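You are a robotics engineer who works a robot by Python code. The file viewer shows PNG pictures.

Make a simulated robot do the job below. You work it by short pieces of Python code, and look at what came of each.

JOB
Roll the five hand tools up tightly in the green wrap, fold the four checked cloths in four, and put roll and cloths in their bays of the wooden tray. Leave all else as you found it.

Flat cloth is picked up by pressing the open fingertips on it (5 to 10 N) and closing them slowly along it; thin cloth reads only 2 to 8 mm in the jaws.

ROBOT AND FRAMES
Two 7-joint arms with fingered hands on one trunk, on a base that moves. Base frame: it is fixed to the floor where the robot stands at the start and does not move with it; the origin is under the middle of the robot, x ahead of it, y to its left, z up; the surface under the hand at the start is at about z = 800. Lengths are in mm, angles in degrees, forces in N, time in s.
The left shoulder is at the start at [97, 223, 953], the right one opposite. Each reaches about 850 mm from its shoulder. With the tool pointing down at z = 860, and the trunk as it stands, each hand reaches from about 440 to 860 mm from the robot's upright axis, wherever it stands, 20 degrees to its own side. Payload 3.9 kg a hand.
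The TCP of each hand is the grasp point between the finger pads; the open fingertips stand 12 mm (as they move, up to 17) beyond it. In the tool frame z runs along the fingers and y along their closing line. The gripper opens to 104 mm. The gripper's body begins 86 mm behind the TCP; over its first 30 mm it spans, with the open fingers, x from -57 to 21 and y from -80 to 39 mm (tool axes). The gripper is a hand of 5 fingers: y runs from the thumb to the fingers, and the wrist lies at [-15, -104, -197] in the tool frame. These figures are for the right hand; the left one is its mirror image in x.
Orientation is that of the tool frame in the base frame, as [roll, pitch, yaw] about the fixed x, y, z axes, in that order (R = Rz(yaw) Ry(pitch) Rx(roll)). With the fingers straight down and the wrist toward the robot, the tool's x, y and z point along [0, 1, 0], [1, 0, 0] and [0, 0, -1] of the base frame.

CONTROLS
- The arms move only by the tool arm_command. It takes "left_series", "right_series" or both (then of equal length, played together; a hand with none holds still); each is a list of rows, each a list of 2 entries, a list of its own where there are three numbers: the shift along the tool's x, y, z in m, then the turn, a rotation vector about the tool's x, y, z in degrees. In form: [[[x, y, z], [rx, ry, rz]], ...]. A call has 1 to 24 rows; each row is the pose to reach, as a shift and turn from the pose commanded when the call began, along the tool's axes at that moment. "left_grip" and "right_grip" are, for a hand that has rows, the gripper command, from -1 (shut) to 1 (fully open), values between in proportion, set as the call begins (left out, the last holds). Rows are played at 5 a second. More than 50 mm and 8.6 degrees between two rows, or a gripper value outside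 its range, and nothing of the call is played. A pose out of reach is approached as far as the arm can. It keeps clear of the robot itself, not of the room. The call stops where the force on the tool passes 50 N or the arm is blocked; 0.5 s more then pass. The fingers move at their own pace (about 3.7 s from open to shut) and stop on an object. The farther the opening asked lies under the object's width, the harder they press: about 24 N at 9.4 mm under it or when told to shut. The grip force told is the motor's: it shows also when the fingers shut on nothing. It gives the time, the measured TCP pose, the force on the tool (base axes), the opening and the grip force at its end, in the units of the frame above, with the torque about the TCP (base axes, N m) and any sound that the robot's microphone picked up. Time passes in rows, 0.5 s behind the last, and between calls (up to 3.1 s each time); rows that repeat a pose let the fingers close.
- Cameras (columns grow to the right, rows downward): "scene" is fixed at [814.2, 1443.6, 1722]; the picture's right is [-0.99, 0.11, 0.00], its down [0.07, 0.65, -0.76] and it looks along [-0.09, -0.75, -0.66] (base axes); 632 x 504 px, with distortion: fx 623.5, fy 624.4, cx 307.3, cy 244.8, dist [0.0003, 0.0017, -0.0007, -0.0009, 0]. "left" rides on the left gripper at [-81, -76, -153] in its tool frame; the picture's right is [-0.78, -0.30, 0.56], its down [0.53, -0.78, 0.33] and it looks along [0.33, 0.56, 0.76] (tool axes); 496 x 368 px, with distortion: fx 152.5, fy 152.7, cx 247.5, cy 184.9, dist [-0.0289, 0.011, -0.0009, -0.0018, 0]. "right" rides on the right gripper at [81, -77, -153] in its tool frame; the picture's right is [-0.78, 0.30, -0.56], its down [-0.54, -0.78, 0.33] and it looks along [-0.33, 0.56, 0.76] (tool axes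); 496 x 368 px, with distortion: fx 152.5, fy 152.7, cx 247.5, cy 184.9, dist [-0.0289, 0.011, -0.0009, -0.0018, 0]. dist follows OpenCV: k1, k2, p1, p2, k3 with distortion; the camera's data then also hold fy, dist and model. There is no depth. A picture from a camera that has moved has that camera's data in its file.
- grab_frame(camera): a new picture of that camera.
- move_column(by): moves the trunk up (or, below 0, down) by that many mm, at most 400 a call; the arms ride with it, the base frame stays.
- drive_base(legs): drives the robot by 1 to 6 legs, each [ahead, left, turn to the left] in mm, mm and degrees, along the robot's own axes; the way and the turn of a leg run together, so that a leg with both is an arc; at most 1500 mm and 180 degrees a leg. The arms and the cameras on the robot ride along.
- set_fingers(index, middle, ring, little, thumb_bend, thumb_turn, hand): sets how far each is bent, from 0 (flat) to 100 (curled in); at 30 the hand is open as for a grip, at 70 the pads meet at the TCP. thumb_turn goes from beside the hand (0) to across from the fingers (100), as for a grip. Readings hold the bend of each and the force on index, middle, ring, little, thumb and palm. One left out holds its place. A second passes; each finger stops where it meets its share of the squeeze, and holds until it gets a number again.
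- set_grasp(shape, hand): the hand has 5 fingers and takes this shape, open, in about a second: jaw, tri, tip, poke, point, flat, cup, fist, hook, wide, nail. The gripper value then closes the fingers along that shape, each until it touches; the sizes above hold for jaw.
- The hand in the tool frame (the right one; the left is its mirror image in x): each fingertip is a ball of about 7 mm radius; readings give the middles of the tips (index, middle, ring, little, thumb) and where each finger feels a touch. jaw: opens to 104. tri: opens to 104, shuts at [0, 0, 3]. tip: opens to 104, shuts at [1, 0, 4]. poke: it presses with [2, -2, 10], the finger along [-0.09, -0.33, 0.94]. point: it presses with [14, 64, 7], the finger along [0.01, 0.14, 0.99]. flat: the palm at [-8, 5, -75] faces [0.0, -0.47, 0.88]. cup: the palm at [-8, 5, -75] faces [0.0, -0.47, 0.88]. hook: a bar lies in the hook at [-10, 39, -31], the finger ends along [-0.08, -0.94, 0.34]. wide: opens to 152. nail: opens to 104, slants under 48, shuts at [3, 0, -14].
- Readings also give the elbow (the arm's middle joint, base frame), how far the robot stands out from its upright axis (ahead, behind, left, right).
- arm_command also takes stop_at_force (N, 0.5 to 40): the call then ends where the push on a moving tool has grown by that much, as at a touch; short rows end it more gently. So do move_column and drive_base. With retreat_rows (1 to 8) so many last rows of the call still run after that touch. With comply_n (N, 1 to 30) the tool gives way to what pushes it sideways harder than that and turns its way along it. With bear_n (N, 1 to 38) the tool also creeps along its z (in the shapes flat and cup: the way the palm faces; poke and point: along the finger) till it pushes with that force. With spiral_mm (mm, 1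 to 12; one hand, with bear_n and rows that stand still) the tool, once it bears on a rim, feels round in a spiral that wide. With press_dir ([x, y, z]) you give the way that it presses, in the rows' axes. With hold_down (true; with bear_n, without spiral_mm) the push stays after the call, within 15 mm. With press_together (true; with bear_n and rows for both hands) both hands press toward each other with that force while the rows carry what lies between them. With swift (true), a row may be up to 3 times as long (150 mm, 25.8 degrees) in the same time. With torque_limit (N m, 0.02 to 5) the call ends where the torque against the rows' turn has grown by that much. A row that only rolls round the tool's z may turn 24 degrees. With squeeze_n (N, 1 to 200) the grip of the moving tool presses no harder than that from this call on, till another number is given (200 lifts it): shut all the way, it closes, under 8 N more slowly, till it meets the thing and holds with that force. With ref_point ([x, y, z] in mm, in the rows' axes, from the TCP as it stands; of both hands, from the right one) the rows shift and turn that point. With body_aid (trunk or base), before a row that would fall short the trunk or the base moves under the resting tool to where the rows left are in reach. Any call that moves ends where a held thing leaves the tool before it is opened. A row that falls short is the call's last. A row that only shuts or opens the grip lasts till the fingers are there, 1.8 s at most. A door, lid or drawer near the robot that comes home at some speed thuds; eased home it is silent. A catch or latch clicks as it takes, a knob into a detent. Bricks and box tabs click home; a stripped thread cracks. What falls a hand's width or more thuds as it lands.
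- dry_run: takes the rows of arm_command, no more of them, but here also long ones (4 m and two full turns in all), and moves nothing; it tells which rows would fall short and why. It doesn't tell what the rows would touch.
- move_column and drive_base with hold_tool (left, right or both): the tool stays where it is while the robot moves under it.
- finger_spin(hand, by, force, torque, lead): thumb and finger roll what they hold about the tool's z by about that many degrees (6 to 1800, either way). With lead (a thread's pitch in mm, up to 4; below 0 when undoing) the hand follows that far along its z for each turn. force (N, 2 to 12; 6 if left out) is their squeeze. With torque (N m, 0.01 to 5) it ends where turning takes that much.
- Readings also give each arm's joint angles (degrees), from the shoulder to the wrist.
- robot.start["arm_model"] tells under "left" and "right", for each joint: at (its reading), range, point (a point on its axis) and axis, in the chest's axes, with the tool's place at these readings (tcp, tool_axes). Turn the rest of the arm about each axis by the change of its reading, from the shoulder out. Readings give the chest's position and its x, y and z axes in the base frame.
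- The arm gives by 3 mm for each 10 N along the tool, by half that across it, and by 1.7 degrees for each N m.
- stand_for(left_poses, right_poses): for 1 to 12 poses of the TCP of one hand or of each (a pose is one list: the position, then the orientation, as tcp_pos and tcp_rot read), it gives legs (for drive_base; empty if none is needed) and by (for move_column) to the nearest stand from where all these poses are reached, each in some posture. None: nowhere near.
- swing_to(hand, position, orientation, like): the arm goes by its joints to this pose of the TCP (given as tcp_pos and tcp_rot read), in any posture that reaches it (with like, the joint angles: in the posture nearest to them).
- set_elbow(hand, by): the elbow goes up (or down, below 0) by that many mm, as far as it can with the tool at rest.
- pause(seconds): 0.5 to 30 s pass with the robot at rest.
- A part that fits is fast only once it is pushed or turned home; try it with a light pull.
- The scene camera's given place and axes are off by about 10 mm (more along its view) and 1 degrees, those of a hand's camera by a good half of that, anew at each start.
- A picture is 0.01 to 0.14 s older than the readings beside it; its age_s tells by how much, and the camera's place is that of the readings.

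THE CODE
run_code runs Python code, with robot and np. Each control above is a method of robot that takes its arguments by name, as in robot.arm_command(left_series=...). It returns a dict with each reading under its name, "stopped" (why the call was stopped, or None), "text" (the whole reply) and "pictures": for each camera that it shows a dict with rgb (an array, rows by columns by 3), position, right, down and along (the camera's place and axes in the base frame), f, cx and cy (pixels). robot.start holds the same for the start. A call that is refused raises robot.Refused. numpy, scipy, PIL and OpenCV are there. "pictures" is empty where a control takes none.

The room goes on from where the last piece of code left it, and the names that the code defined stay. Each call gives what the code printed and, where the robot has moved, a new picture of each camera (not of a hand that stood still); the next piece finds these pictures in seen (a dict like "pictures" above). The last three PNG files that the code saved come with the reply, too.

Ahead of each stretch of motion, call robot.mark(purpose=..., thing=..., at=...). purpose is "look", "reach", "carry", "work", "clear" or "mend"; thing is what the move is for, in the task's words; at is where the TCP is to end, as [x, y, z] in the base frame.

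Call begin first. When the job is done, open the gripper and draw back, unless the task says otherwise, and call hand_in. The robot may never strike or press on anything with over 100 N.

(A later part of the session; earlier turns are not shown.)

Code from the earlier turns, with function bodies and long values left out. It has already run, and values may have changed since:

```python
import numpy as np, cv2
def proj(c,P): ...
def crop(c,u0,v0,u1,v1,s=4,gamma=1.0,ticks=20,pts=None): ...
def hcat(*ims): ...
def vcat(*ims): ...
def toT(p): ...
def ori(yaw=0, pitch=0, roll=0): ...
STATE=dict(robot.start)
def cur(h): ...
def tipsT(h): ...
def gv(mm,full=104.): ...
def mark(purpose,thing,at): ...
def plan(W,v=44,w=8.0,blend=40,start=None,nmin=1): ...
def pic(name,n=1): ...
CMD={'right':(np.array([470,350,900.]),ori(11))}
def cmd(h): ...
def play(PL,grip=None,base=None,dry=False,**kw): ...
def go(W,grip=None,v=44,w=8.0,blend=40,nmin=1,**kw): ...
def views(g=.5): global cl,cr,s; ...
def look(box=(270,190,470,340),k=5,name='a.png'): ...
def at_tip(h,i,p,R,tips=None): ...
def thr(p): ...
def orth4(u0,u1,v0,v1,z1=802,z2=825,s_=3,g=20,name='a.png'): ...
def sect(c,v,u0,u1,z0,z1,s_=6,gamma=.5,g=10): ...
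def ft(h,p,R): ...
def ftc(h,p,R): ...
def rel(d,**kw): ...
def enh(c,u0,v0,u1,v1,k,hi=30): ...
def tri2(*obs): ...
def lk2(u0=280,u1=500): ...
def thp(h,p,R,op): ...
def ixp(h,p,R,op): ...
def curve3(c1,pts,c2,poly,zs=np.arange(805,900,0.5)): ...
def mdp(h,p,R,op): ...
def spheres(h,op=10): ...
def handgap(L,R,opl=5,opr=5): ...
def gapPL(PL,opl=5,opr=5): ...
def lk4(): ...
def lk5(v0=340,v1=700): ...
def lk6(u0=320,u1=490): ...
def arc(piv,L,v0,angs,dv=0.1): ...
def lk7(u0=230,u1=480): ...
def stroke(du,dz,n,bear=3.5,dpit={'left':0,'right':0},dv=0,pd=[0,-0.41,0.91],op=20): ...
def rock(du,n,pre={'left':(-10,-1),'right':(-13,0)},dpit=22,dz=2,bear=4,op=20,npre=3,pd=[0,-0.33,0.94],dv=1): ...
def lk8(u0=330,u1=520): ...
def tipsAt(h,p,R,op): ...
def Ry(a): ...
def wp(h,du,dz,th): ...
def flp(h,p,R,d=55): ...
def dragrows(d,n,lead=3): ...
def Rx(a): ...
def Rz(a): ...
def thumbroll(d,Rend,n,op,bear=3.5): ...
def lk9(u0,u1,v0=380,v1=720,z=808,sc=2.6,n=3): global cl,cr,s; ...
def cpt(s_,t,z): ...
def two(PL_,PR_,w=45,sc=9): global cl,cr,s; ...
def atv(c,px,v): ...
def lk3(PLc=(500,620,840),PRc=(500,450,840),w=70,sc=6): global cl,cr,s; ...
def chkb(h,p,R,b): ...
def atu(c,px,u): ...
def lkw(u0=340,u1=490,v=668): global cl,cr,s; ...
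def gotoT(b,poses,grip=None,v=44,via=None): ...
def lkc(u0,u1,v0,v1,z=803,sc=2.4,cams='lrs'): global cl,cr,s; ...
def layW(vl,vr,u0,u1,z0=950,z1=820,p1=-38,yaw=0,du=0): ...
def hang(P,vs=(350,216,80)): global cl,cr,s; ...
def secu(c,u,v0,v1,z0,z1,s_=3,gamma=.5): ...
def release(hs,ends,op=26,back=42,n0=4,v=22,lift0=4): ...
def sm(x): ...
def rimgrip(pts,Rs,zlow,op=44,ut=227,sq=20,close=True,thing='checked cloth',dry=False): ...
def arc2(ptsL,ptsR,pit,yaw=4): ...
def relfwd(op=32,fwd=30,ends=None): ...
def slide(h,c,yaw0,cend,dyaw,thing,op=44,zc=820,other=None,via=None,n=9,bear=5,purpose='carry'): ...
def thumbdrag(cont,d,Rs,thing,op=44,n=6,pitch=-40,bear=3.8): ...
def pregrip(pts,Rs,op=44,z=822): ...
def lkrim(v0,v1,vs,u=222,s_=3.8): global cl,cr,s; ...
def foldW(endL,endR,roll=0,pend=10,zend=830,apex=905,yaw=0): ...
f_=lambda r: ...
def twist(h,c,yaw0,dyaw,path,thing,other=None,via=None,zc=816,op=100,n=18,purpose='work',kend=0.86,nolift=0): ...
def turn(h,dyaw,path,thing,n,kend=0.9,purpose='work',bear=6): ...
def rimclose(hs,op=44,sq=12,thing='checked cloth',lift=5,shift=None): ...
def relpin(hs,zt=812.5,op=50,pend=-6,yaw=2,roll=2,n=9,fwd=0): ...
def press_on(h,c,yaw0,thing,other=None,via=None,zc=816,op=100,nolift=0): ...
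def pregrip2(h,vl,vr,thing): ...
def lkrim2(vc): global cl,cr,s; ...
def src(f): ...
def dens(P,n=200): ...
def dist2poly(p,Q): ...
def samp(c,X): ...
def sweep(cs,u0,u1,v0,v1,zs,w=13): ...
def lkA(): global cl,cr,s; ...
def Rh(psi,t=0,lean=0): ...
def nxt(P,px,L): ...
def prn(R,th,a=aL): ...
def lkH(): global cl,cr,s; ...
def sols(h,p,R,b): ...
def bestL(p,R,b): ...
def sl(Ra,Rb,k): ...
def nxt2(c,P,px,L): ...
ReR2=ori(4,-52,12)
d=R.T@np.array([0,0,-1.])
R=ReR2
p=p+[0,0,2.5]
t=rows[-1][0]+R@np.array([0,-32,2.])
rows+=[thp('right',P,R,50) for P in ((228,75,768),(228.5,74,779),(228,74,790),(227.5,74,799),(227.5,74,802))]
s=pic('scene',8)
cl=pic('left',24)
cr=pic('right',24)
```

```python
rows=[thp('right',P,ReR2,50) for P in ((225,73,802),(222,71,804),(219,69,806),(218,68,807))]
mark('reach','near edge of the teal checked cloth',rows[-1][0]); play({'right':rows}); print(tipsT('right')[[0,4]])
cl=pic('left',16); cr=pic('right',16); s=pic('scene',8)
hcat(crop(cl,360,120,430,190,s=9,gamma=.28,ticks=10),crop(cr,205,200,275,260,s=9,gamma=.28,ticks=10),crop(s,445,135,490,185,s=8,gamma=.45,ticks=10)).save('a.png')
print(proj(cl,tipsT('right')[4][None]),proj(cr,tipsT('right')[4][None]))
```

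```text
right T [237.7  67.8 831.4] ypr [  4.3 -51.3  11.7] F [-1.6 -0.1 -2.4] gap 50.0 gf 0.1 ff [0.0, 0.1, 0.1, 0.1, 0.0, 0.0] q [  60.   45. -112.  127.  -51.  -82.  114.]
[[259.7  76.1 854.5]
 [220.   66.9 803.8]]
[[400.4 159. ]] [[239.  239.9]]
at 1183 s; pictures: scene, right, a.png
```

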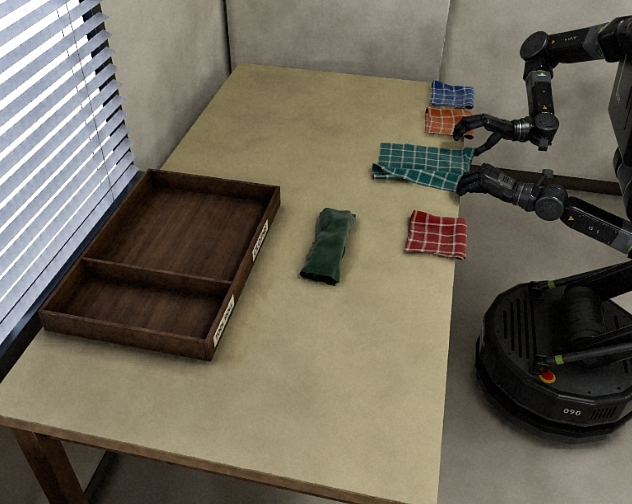

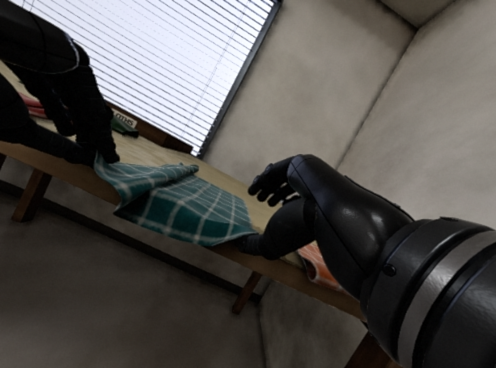

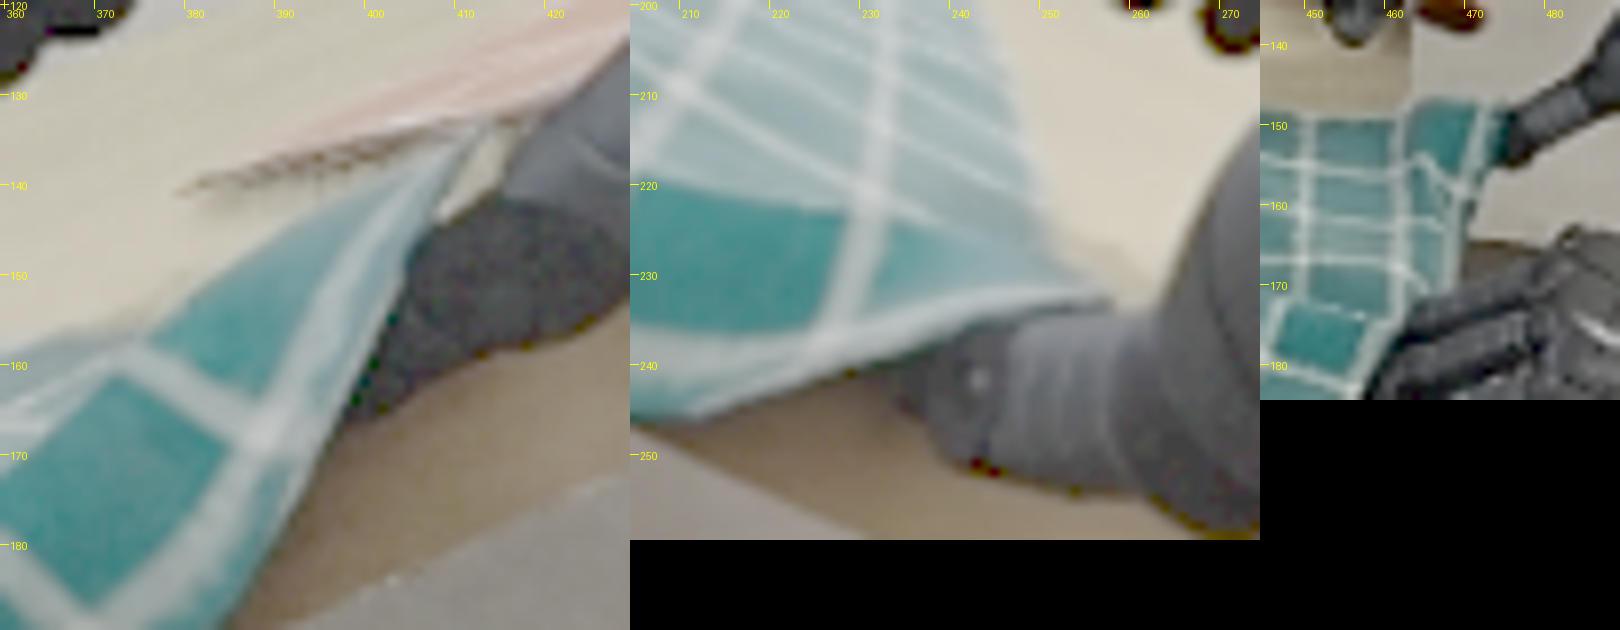

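```python
p,R=cmd('right'); n=9
PL={'right':[(p-R[:,1]*(50/2-.5)*min(1,(i+1)/(n-.5))+np.array([1,0,3.])*min(1,(i+1)/3),R) for i in range(n+1)]}
mark('work','teal checked cloth',PL['right'][-1][0]); play(PL,grip={'right':-1},squeeze_n=12); print(tipsT('right')[[0,1,4]])
cl=pic('left',12); cr=pic('right',12); s=pic('scene',8)
hcat(crop(cl,360,115,440,190,s=8,gamma=.28,ticks=10),crop(cr,205,185,285,255,s=8,gamma=.28,ticks=10),crop(s,445,130,490,200,s=7,gamma=.45,ticks=10)).save('a.png')
```

```text
right T [223.   66.8 815.5] ypr [  4.3 -51.3  11.7] F [-1.3  0.1 -2.4] gap 0.0 gf 11.8 ff [0.1, 0.0, 0.0, 0.0, 0.0, 0.0] q [  58.   44. -114.  126.  -55.  -84.  116.]
[[226.   73.6 816.4]
 [230.1  57.9 812.8]
 [220.8  68.8 806. ]]
at 1186 s; pictures: scene, right, a.png
```

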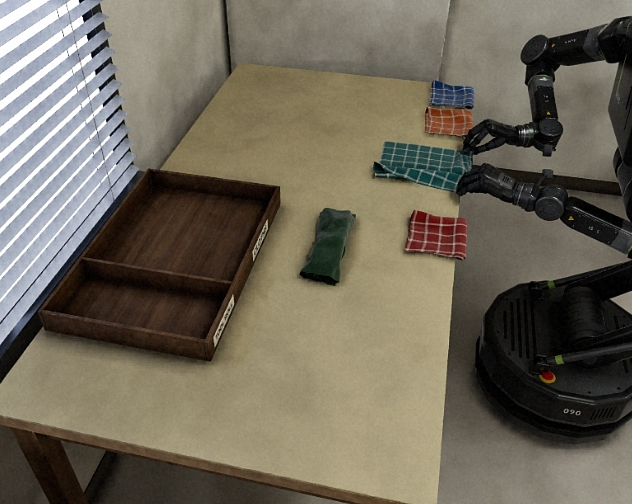

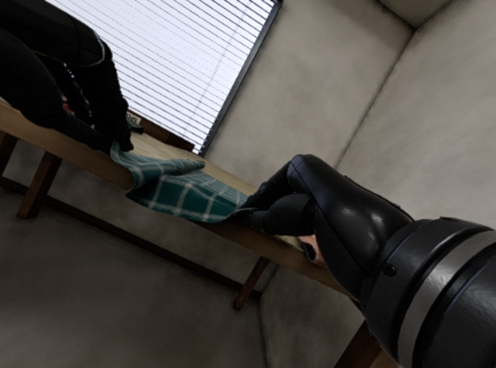

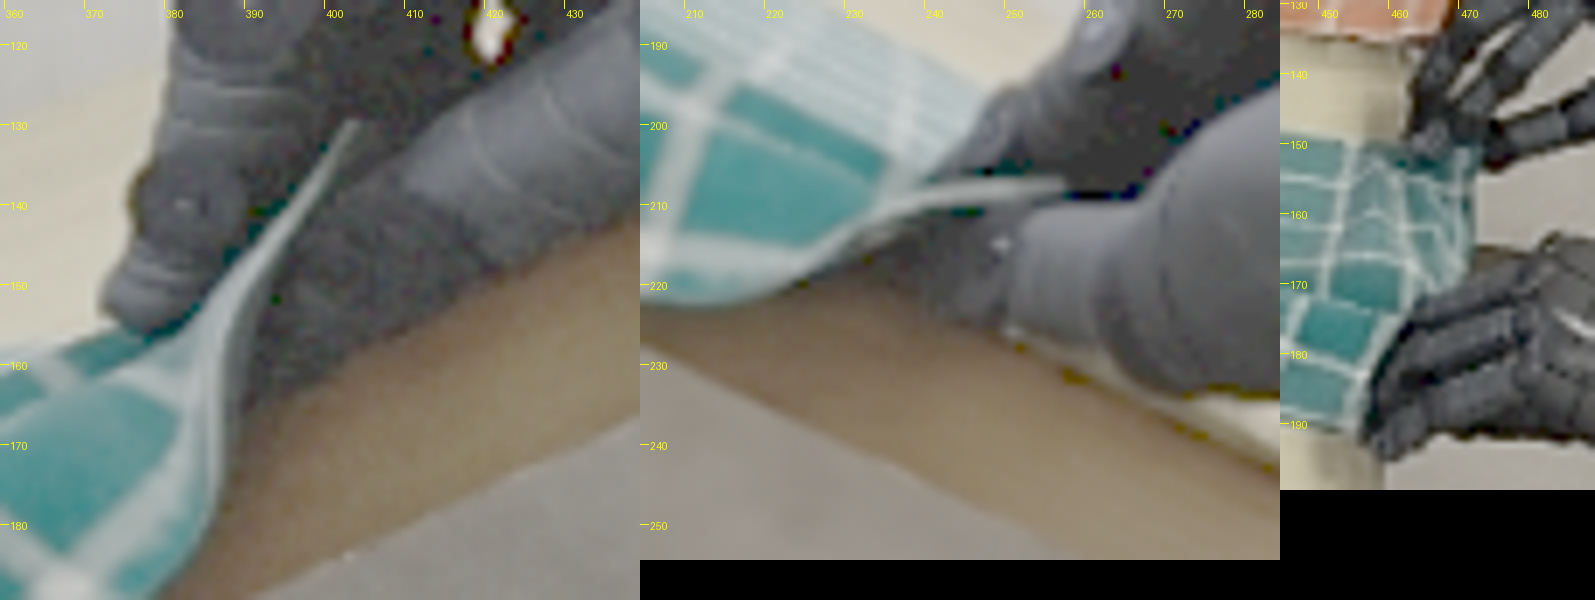

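```python
W={'left':[(np.array([240,256,872.]),ori(-4,-50,-10)),(np.array([262,280,935.]),ori(-3,-46,-5)),(np.array([300,288,1020.]),ori(-2,-42,0)),(np.array([360,289,1085.]),ori(-2,-38,0)),(np.array([500,289,1092.]),ori(-2,-38,0))],
   'right':[(np.array([234,66,870.]),ori(4,-50,9)),(np.array([258,63,935.]),ori(3,-46,4)),(np.array([298,61,1020.]),ori(2,-42,0)),(np.array([360,61,1085.]),ori(2,-38,0)),(np.array([500,61,1092.]),ori(2,-38,0))]}
PL=plan(W,v=28,blend=40,start={h:cmd(h) for h in W}); g=gapPL(PL,5,5); print(g,len(PL['left'])); r=play(PL,dry=True)
if 'every row is in reach' in r['text'] and g[0]>15:
    mark('work','teal checked cloth',W['left'][-1][0]); play(PL); print(toT(STATE['left_elbow']))
    s=pic('scene',3); cl=pic('left',2); cr=pic('right',2)
    vcat(hcat(secu(cl,508,10,340,790,1110,s_=2,gamma=.42),secu(cr,508,10,340,790,1110,s_=2)),sect(s,310,420,600,790,1000,s_=3)).save('a.png')
```

```text
(np.float64(28.3), 34, 34) 18
dry 18 every row is in reach
left fingertips at the last pose, as now bent (base frame): [[563.0, 112.0, 1090.0], [568.0, 129.0, 1088.0], [574.0, 147.0, 1091.0], [573.0, 163.0, 1103.0], [558.0, 121.0, 1084.0]]
right fingertips at the last pose, as now bent (base frame): [[508.0, -93.0, 1084.0], [501.0, -110.0, 1082.0], [492.0, -124.0, 1085.0], [482.0, -137.0, 1096.0], [497.0, -96.0, 1077.0]]
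left T [ 499.4  288.3 1092. ] ypr [ -1.9 -38.1   0. ] F [ 0.1 -0.6  0.4] gap 0.0 gf 12.1 ff [0.0, 0.0, 0.1, 0.0, 0.1, 0.0] q [ 63.  12. -26.  94.   5. -73.  26.]
right T [ 505.2   61.4 1084.5] ypr [  2.  -37.2   0. ] F [-1.  -0.5 -2.1] gap 0.0 gf 11.8 ff [0.0, 0.0, 0.1, 0.0, 0.1, 0.0] q [ 95.  29. -79.  91.  23. -65.  70.]
[127.6 438.9 965. ]
at 1191 s; pictures: scene, right, left, a.png
```

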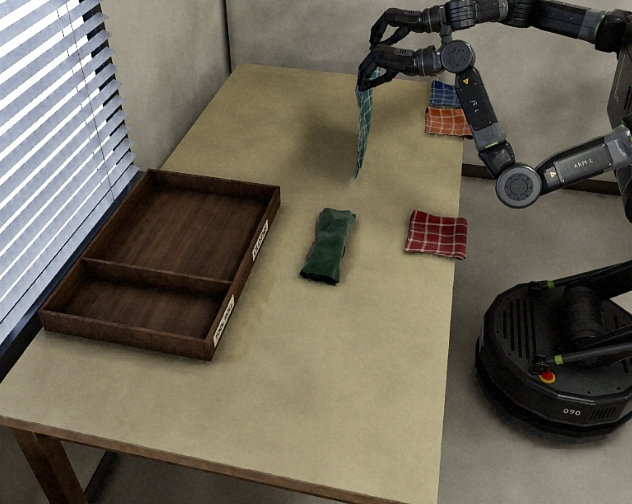

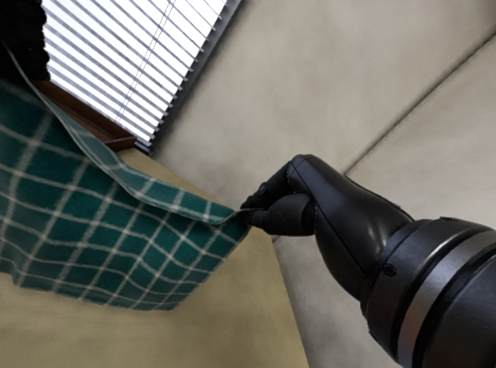

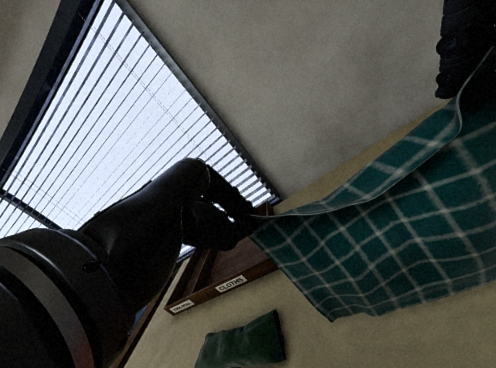

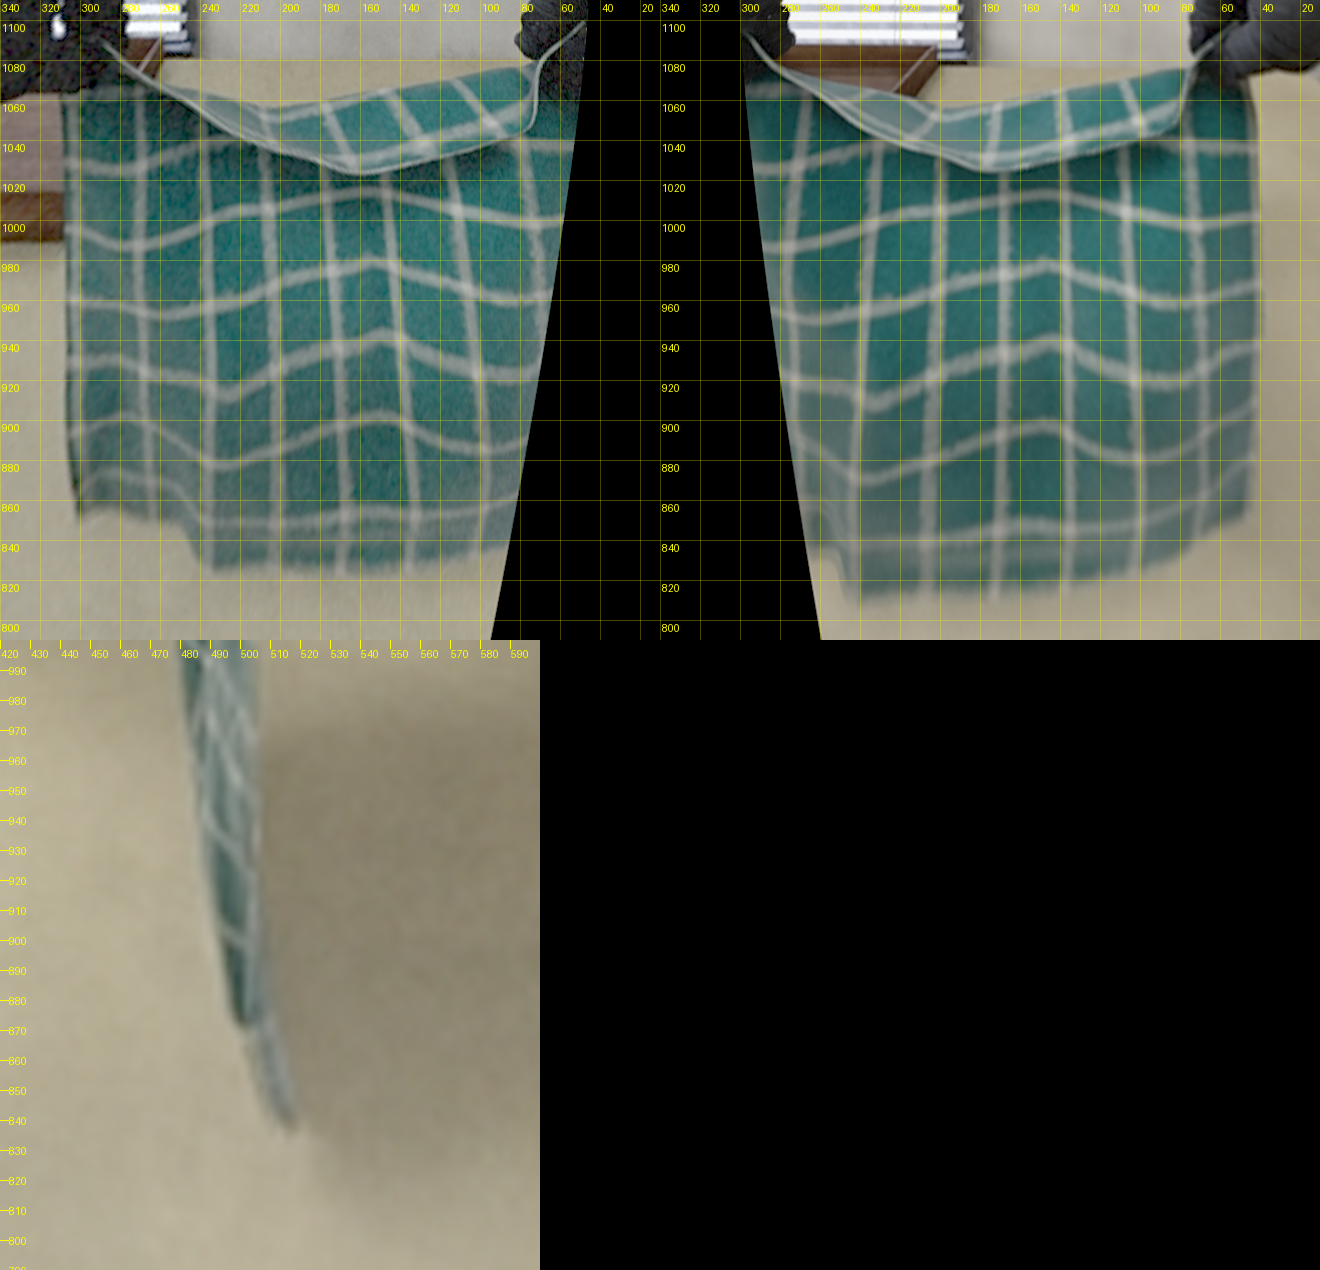

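```python
CMD.clear()
W={'left':[(np.array([460,292,1074.]),ori(-2,-38,0)),(np.array([350,293,951.]),ori(-2,-34,0)),(np.array([318,293,907.]),ori(-2,-26,0))],'right':[(np.array([460,57,1072.]),ori(2,-38,0)),(np.array([350,57,951.]),ori(2,-34,0)),(np.array([318,57,907.]),ori(2,-26,0))]}
PL=plan(W,v=42,blend=25,start={h:cmd(h) for h in W}); g=gapPL(PL,5,5); print(g,len(PL['left'])); r=play(PL,dry=True)
if 'every row is in reach' in r['text'] and g[0]>15:
    mark('work','teal checked cloth',W['left'][-1][0]); play(PL)
    lkc(290,530,10,340,z=803,sc=2.0)
```

```text
(np.float64(32.2), 34, 34) 8
dry 8 every row is in reach
left fingertips at the last pose, as now bent (base frame): [[392.0, 173.0, 905.0], [396.0, 190.0, 903.0], [402.0, 207.0, 906.0], [405.0, 222.0, 919.0], [385.0, 182.0, 900.0]]
right fingertips at the last pose, as now bent (base frame): [[327.0, -39.0, 905.0], [321.0, -56.0, 904.0], [313.0, -70.0, 908.0], [305.0, -85.0, 919.0], [316.0, -42.0, 900.0]]
left T [317.9 293.8 907. ] ypr [ -2.  -25.7  -0. ] F [ 0.2 -0.7  0.4] gap 0.0 gf 11.7 ff [0.0, 0.0, 0.0, 0.0, 0.1, 0.0] q [ 28.  22. -28. 129.  -1. -84.  34.]
right T [317.7  56.1 907.7] ypr [  2.2 -25.9   0. ] F [-0.3 -0.1 -1.6] gap 0.0 gf 11.9 ff [0.0, 0.0, 0.0, 0.0, 0.1, 0.1] q [ 77.  40. -87. 127.  11. -85.  86.]
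at 1194 s; pictures: scene, right, left, a.png
```

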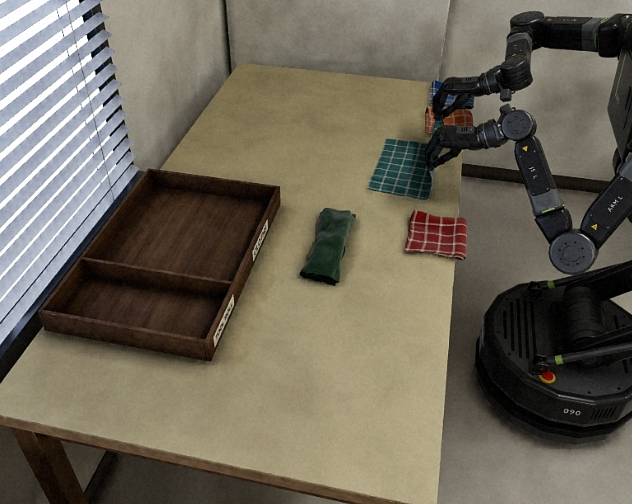

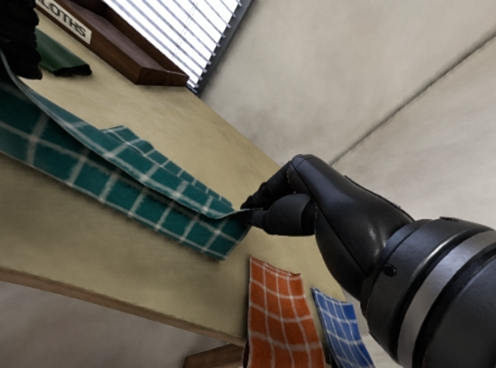

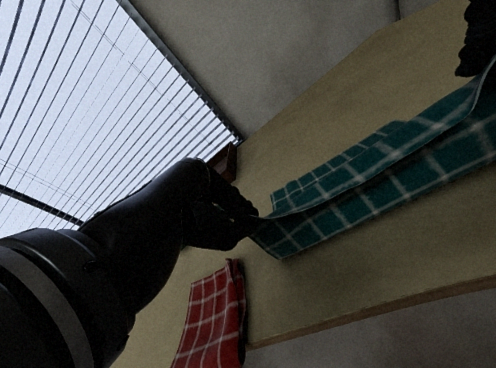

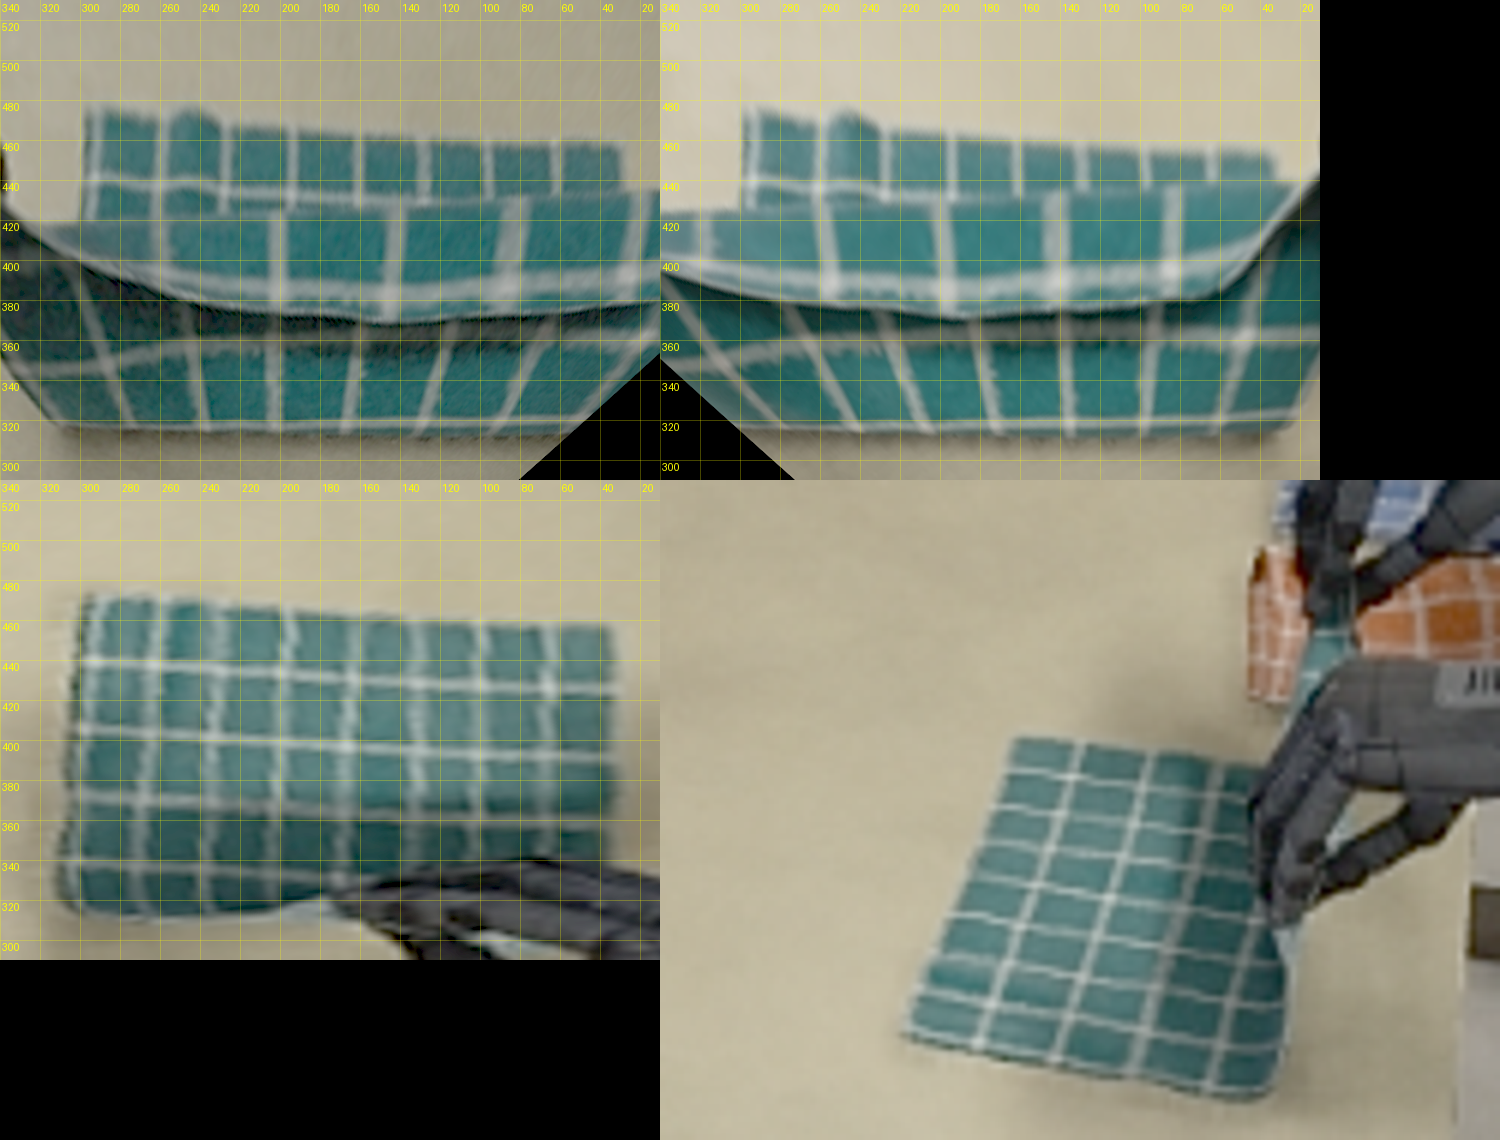

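```python
W={'left':[(np.array([340,291,911.]),ori(-3,-6,-6)),(np.array([384,287,882.]),ori(-4,12,-8)),(np.array([421,283.5,850.]),ori(-5,20,-6)),(np.array([443,281.5,827.]),ori(-5,22,-4))],
   'right':[(np.array([336,53,908.]),ori(1,-6,6)),(np.array([374,49.5,880.]),ori(0,12,8)),(np.array([408,46.5,849.]),ori(-1,20,6)),(np.array([428,45,827.]),ori(-1,22,4))]}
PL=plan(W,v=22,blend=25,start={h:cmd(h) for h in W}); g=gapPL(PL,5,5); print(g,len(PL['left'])); r=play(PL,dry=True)
if 'every row is in reach' in r['text'] and g[0]>15:
    mark('work','teal checked cloth',W['left'][-1][0]); play(PL)
    lkc(290,520,0,330,z=806,sc=2.0)
```

```text
(np.float64(41.7), 34, 34) 11
dry 11 every row is in reach
left fingertips at the last pose, as now bent (base frame): [[504.0, 124.0, 825.0], [509.0, 141.0, 824.0], [517.0, 157.0, 825.0], [530.0, 169.0, 835.0], [498.0, 134.0, 828.0]]
right fingertips at the last pose, as now bent (base frame): [[425.0, -84.0, 822.0], [417.0, -100.0, 822.0], [412.0, -115.0, 826.0], [412.0, -133.0, 835.0], [414.0, -86.0, 826.0]]
left T [443.  281.9 826.4] ypr [-5.2 22.2 -4.1] F [-0.2  0.2 -0.3] gap 0.0 gf 11.9 ff [0.0, 0.0, 0.1, 0.1, 0.1, 0.1] q [ 68.   9. -37.  53.  36. -90.  20.]
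right T [427.9  44.6 827.6] ypr [-1.1 22.3  4. ] F [ 0.4 -0.1 -0.1] gap 0.0 gf 11.5 ff [0.0, 0.0, 0.0, 0.0, 0.0, 0.1] q [ 83.  20. -79.  60.  69. -76.  43.]
at 1197 s; pictures: scene, right, left, a.png
```

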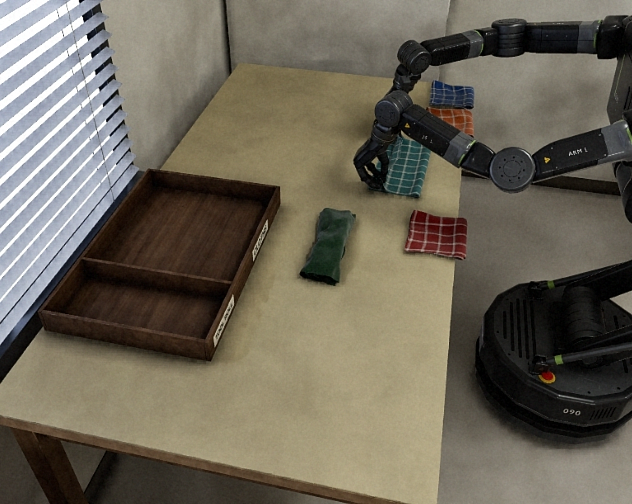

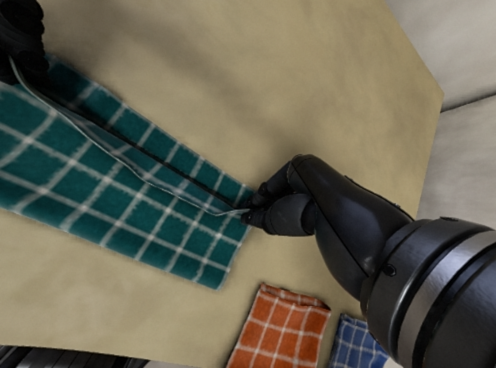

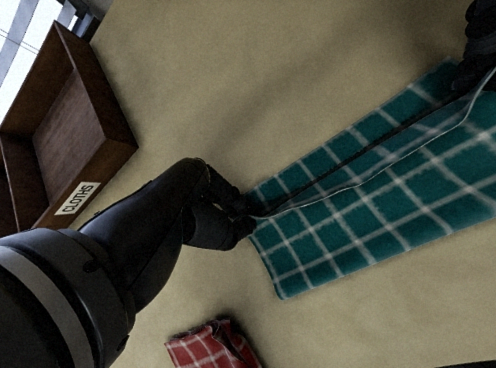

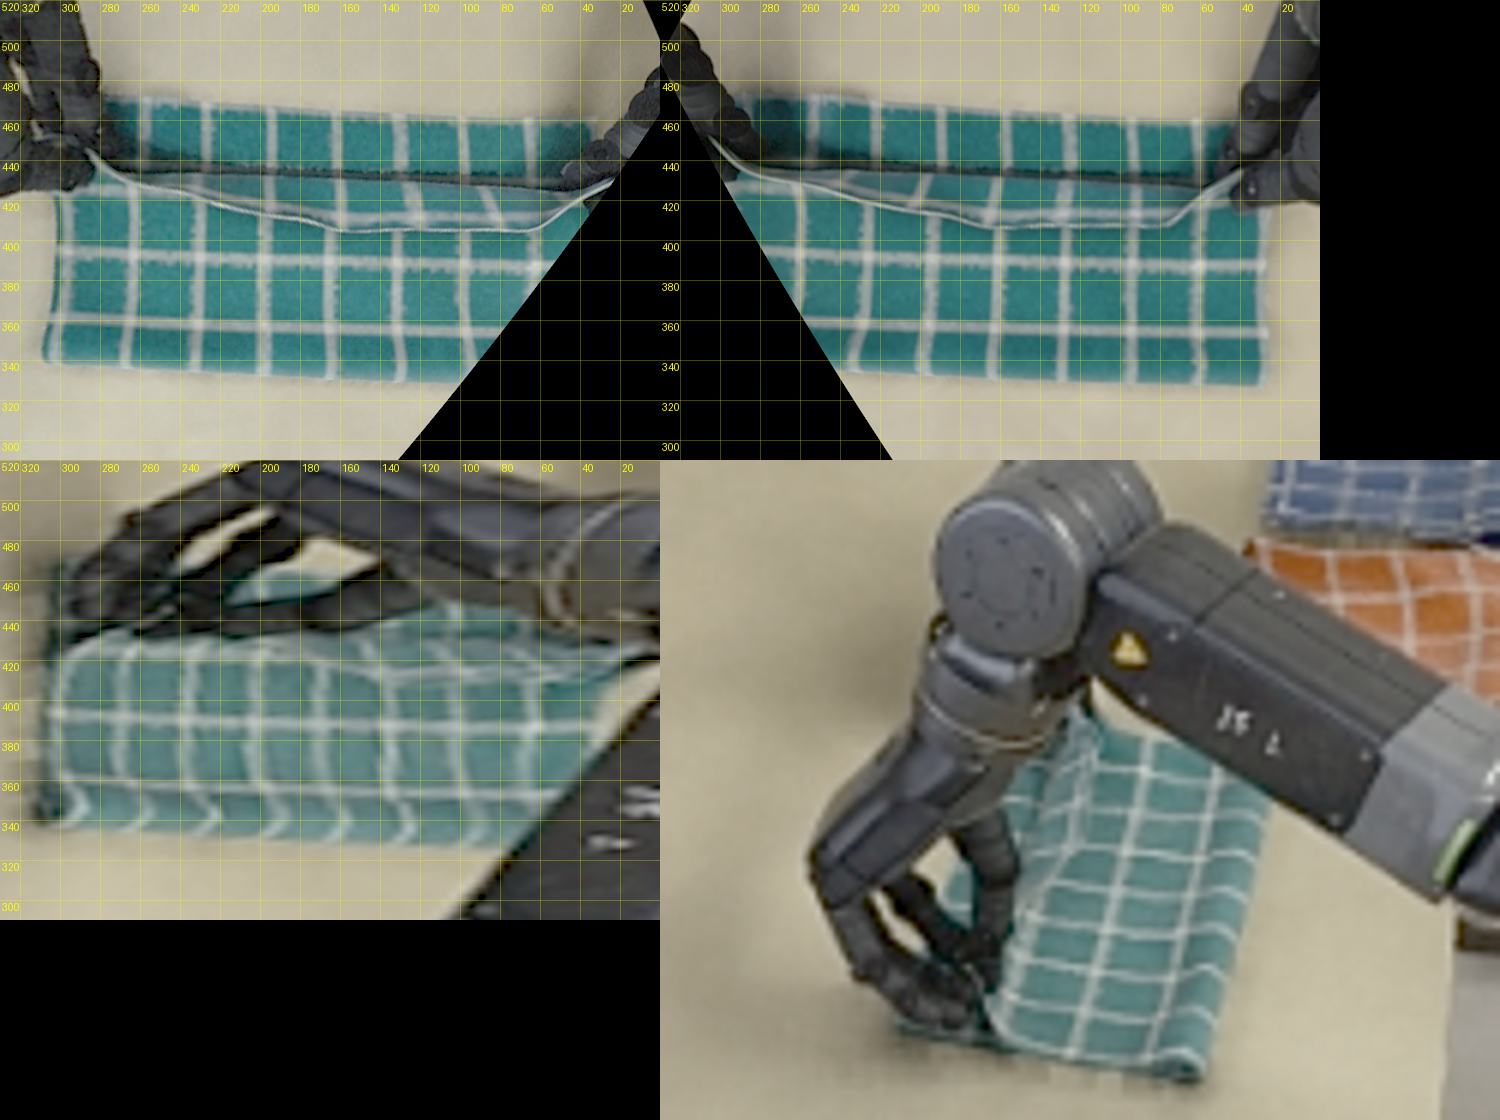

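```python
PL=relpin(['left','right'],zt=814,fwd=9,yaw=1)
mark('clear','teal checked cloth',PL['left'][-1][0]); play(PL,grip={'left':gv(50),'right':gv(50)})
print(tipsT('left')[[0,1,4]],tipsT('right')[[0,1,4]])
lkc(290,520,0,330,z=806,sc=2.0)
```

```text
left T [477.7 281.3 821.7] ypr [-1.2 -5.9 -2.2] F [-0.1 -0.   0. ] gap 49.0 gf 0.0 ff [0.0, 0.0, 0.0, 0.0, 0.1, 0.0] q [ 55.  16. -39.  75.  20. -70.  32.]
right T [463.1  45.6 820.3] ypr [ 1.3 -5.9  2. ] F [-0.2 -0.6 -1.2] gap 49.3 gf 0.0 ff [0.1, 0.0, 0.0, 0.0, 0.1, 0.0] q [ 79.  28. -85.  79.  40. -59.  63.]
[[509.  274.2 821.1]
 [510.1 291.  820.7]
 [444.9 281.1 815.6]] [[494.7  52.4 819.1]
 [495.3  35.8 819.5]
 [430.7  44.9 813.6]]
at 1199 s; pictures: scene, right, left, a.png
```

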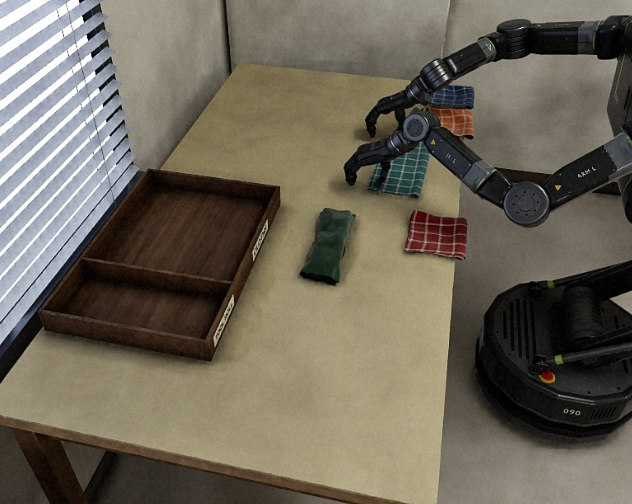

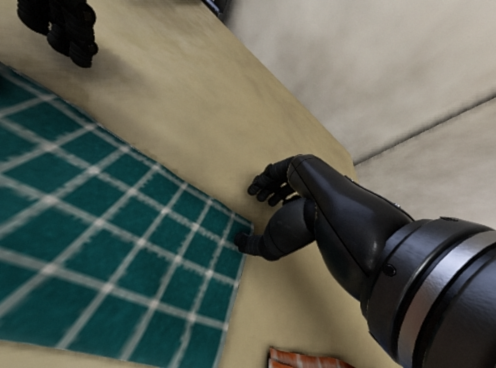

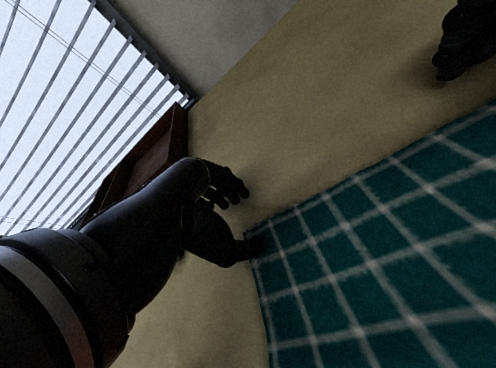

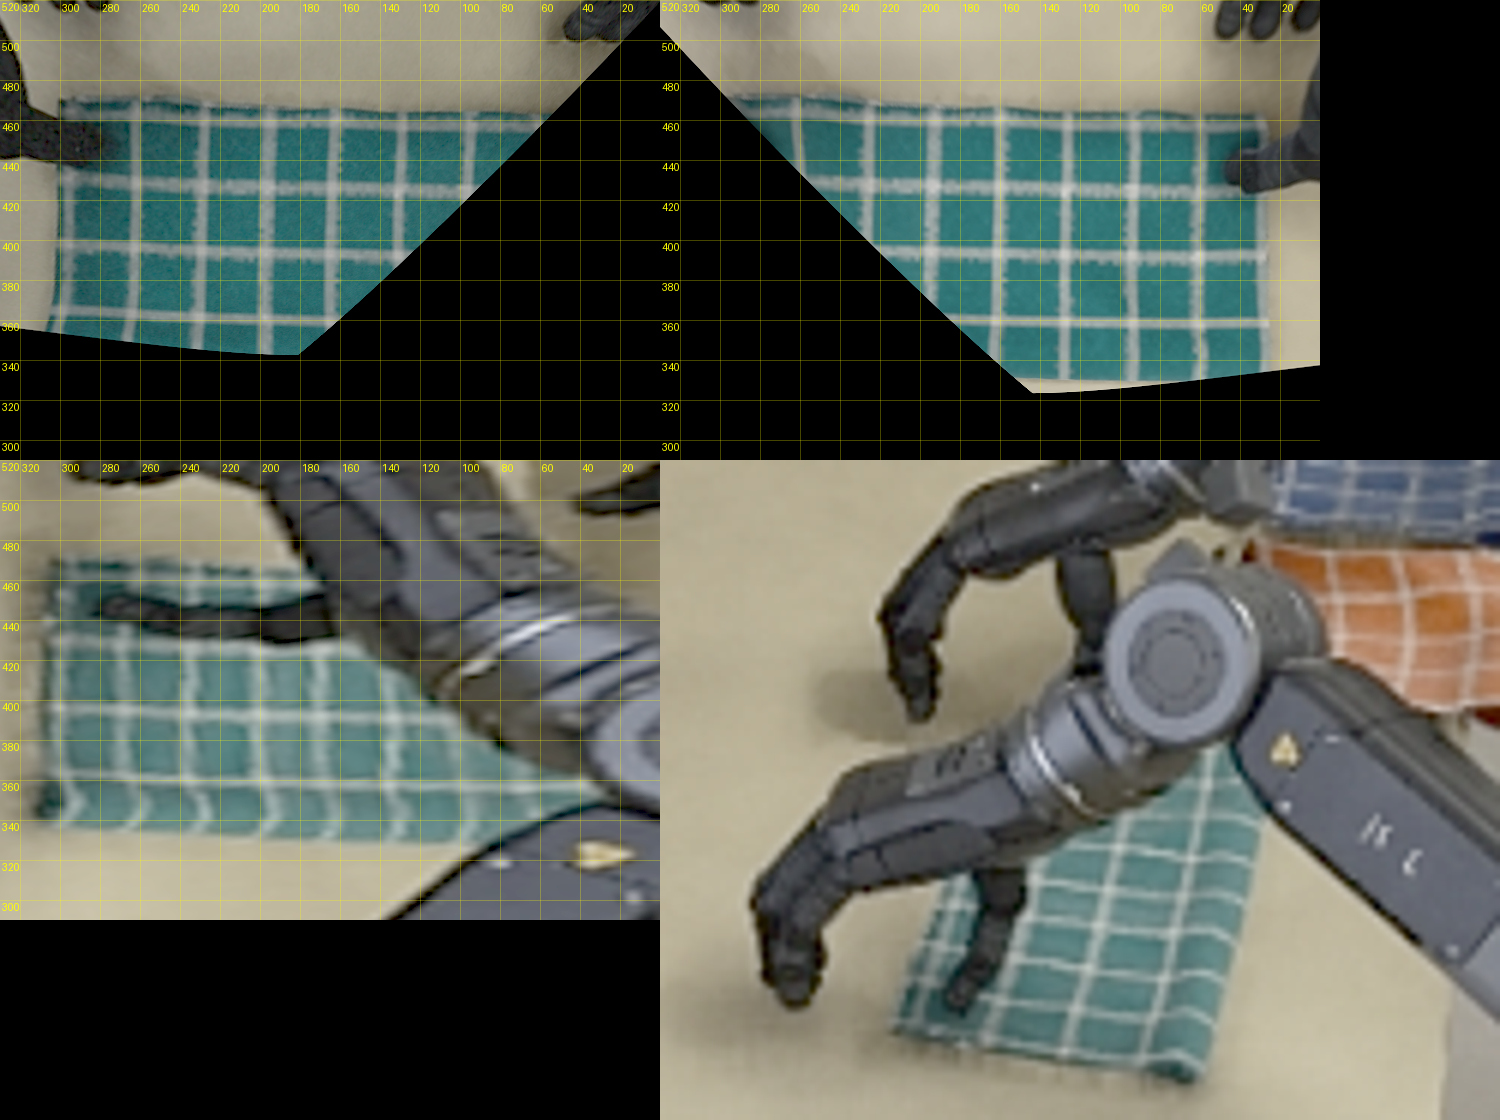

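```python
pl,Rl=cmd('left'); pr,Rr=cmd('right')
if press_on('left',(400,166),-56,'teal checked cloth',op=94,other={'right':[(pr+[0,0,40],Rr),(np.array([390,-90,910.]),ori(6,-22,8))]},via=[(pl+[2,0,40],Rl),(np.array([432,220,885.]),ori(-30,-3,0))],nolift=2):
    turn('left',93,[(0.5,394,163),(0.8,379,160),(1,342,158)],'teal checked cloth',n=16,kend=0.85)
    lkc(180,520,30,290,z=805,sc=1.7)
```

```text
(np.float64(40.0), 34, 34)
dry 11 every row is in reach
left fingertips at the last pose, as now bent (base frame): [[435.0, 2.0, 825.0], [451.0, 7.0, 825.0], [468.0, 10.0, 829.0], [482.0, 13.0, 842.0], [423.0, 66.0, 825.0]]
right fingertips at the last pose, as now bent (base frame): [[375.0, -207.0, 920.0], [372.0, -223.0, 918.0], [369.0, -239.0, 920.0], [364.0, -255.0, 930.0], [315.0, -200.0, 896.0]]
left T [472.6 273.3 862.8] ypr [-4.4 -5.6 -1.5] F [ 0.1 -0.4  0.2] gap 49.0 gf 0.0 ff [0.1, 0.0, 0.1, 0.0, 0.0, 0.0] q [ 58.  16. -38.  78.  23. -76.  29.]
right T [461.2  42.8 851.7] ypr [ 1.3 -5.9  2. ] F [-0.1 -0.8 -1. ] gap 49.3 gf 0.0 ff [0.0, 0.0, 0.0, 0.0, 0.0, 0.1] q [ 82.  29. -85.  82.  43. -61.  62.]
left T [400.3 166.7 829. ] ypr [-56.2  -0.8  -0.3] F [0.2 0.1 0.1] gap 94.1 gf 0.1 ff [0.1, 0.0, 0.1, 0.0, 0.1, 0.0] q [ 59.  13. -44.  74.  55. -73. -18.]
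right T [389.9 -91.  910.6] ypr [  6.2 -21.8   8.2] F [-0.6 -0.4 -1.5] gap 49.3 gf 0.1 ff [0.0, 0.1, 0.0, 0.1, 0.0, 0.0] q [ 76.  64. -79. 110.  36. -41.  63.]
left T [399.8 166.3 813.7] ypr [-56.2  -0.8  -0.3] F [0.  0.  0.2] gap 94.1 gf 0.0 ff [0.0, 0.1, 0.0, 0.1, 0.0, 0.0] q [ 58.  12. -44.  73.  55. -71. -19.]
[[425.4 118.  810.8]
 [439.  127.8 810.9]
 [452.4 137.1 814.2]
 [464.2 148.1 830.2]
 [368.9 212.4 809.4]]
max turn 7.768125626461766
left T [343.  157.4 813.3] ypr [36.9 -1.  -0.7] F [1.7 0.6 7.8] gap 94.8 gf 1.7 ff [0.0, 0.1, 0.1, 0.0, 0.0, 0.1] q [  47.   -6.  -46.   84.  -13. -110.   74.]
[[388.  184.1 809.5]
 [379.3 198.6 810.6]
 [364.8 209.6 813.8]
 [355.7 221.6 827.9]
 [301.2 125.1 808.7]]
at 1208 s; pictures: scene, right, left, a.png
```

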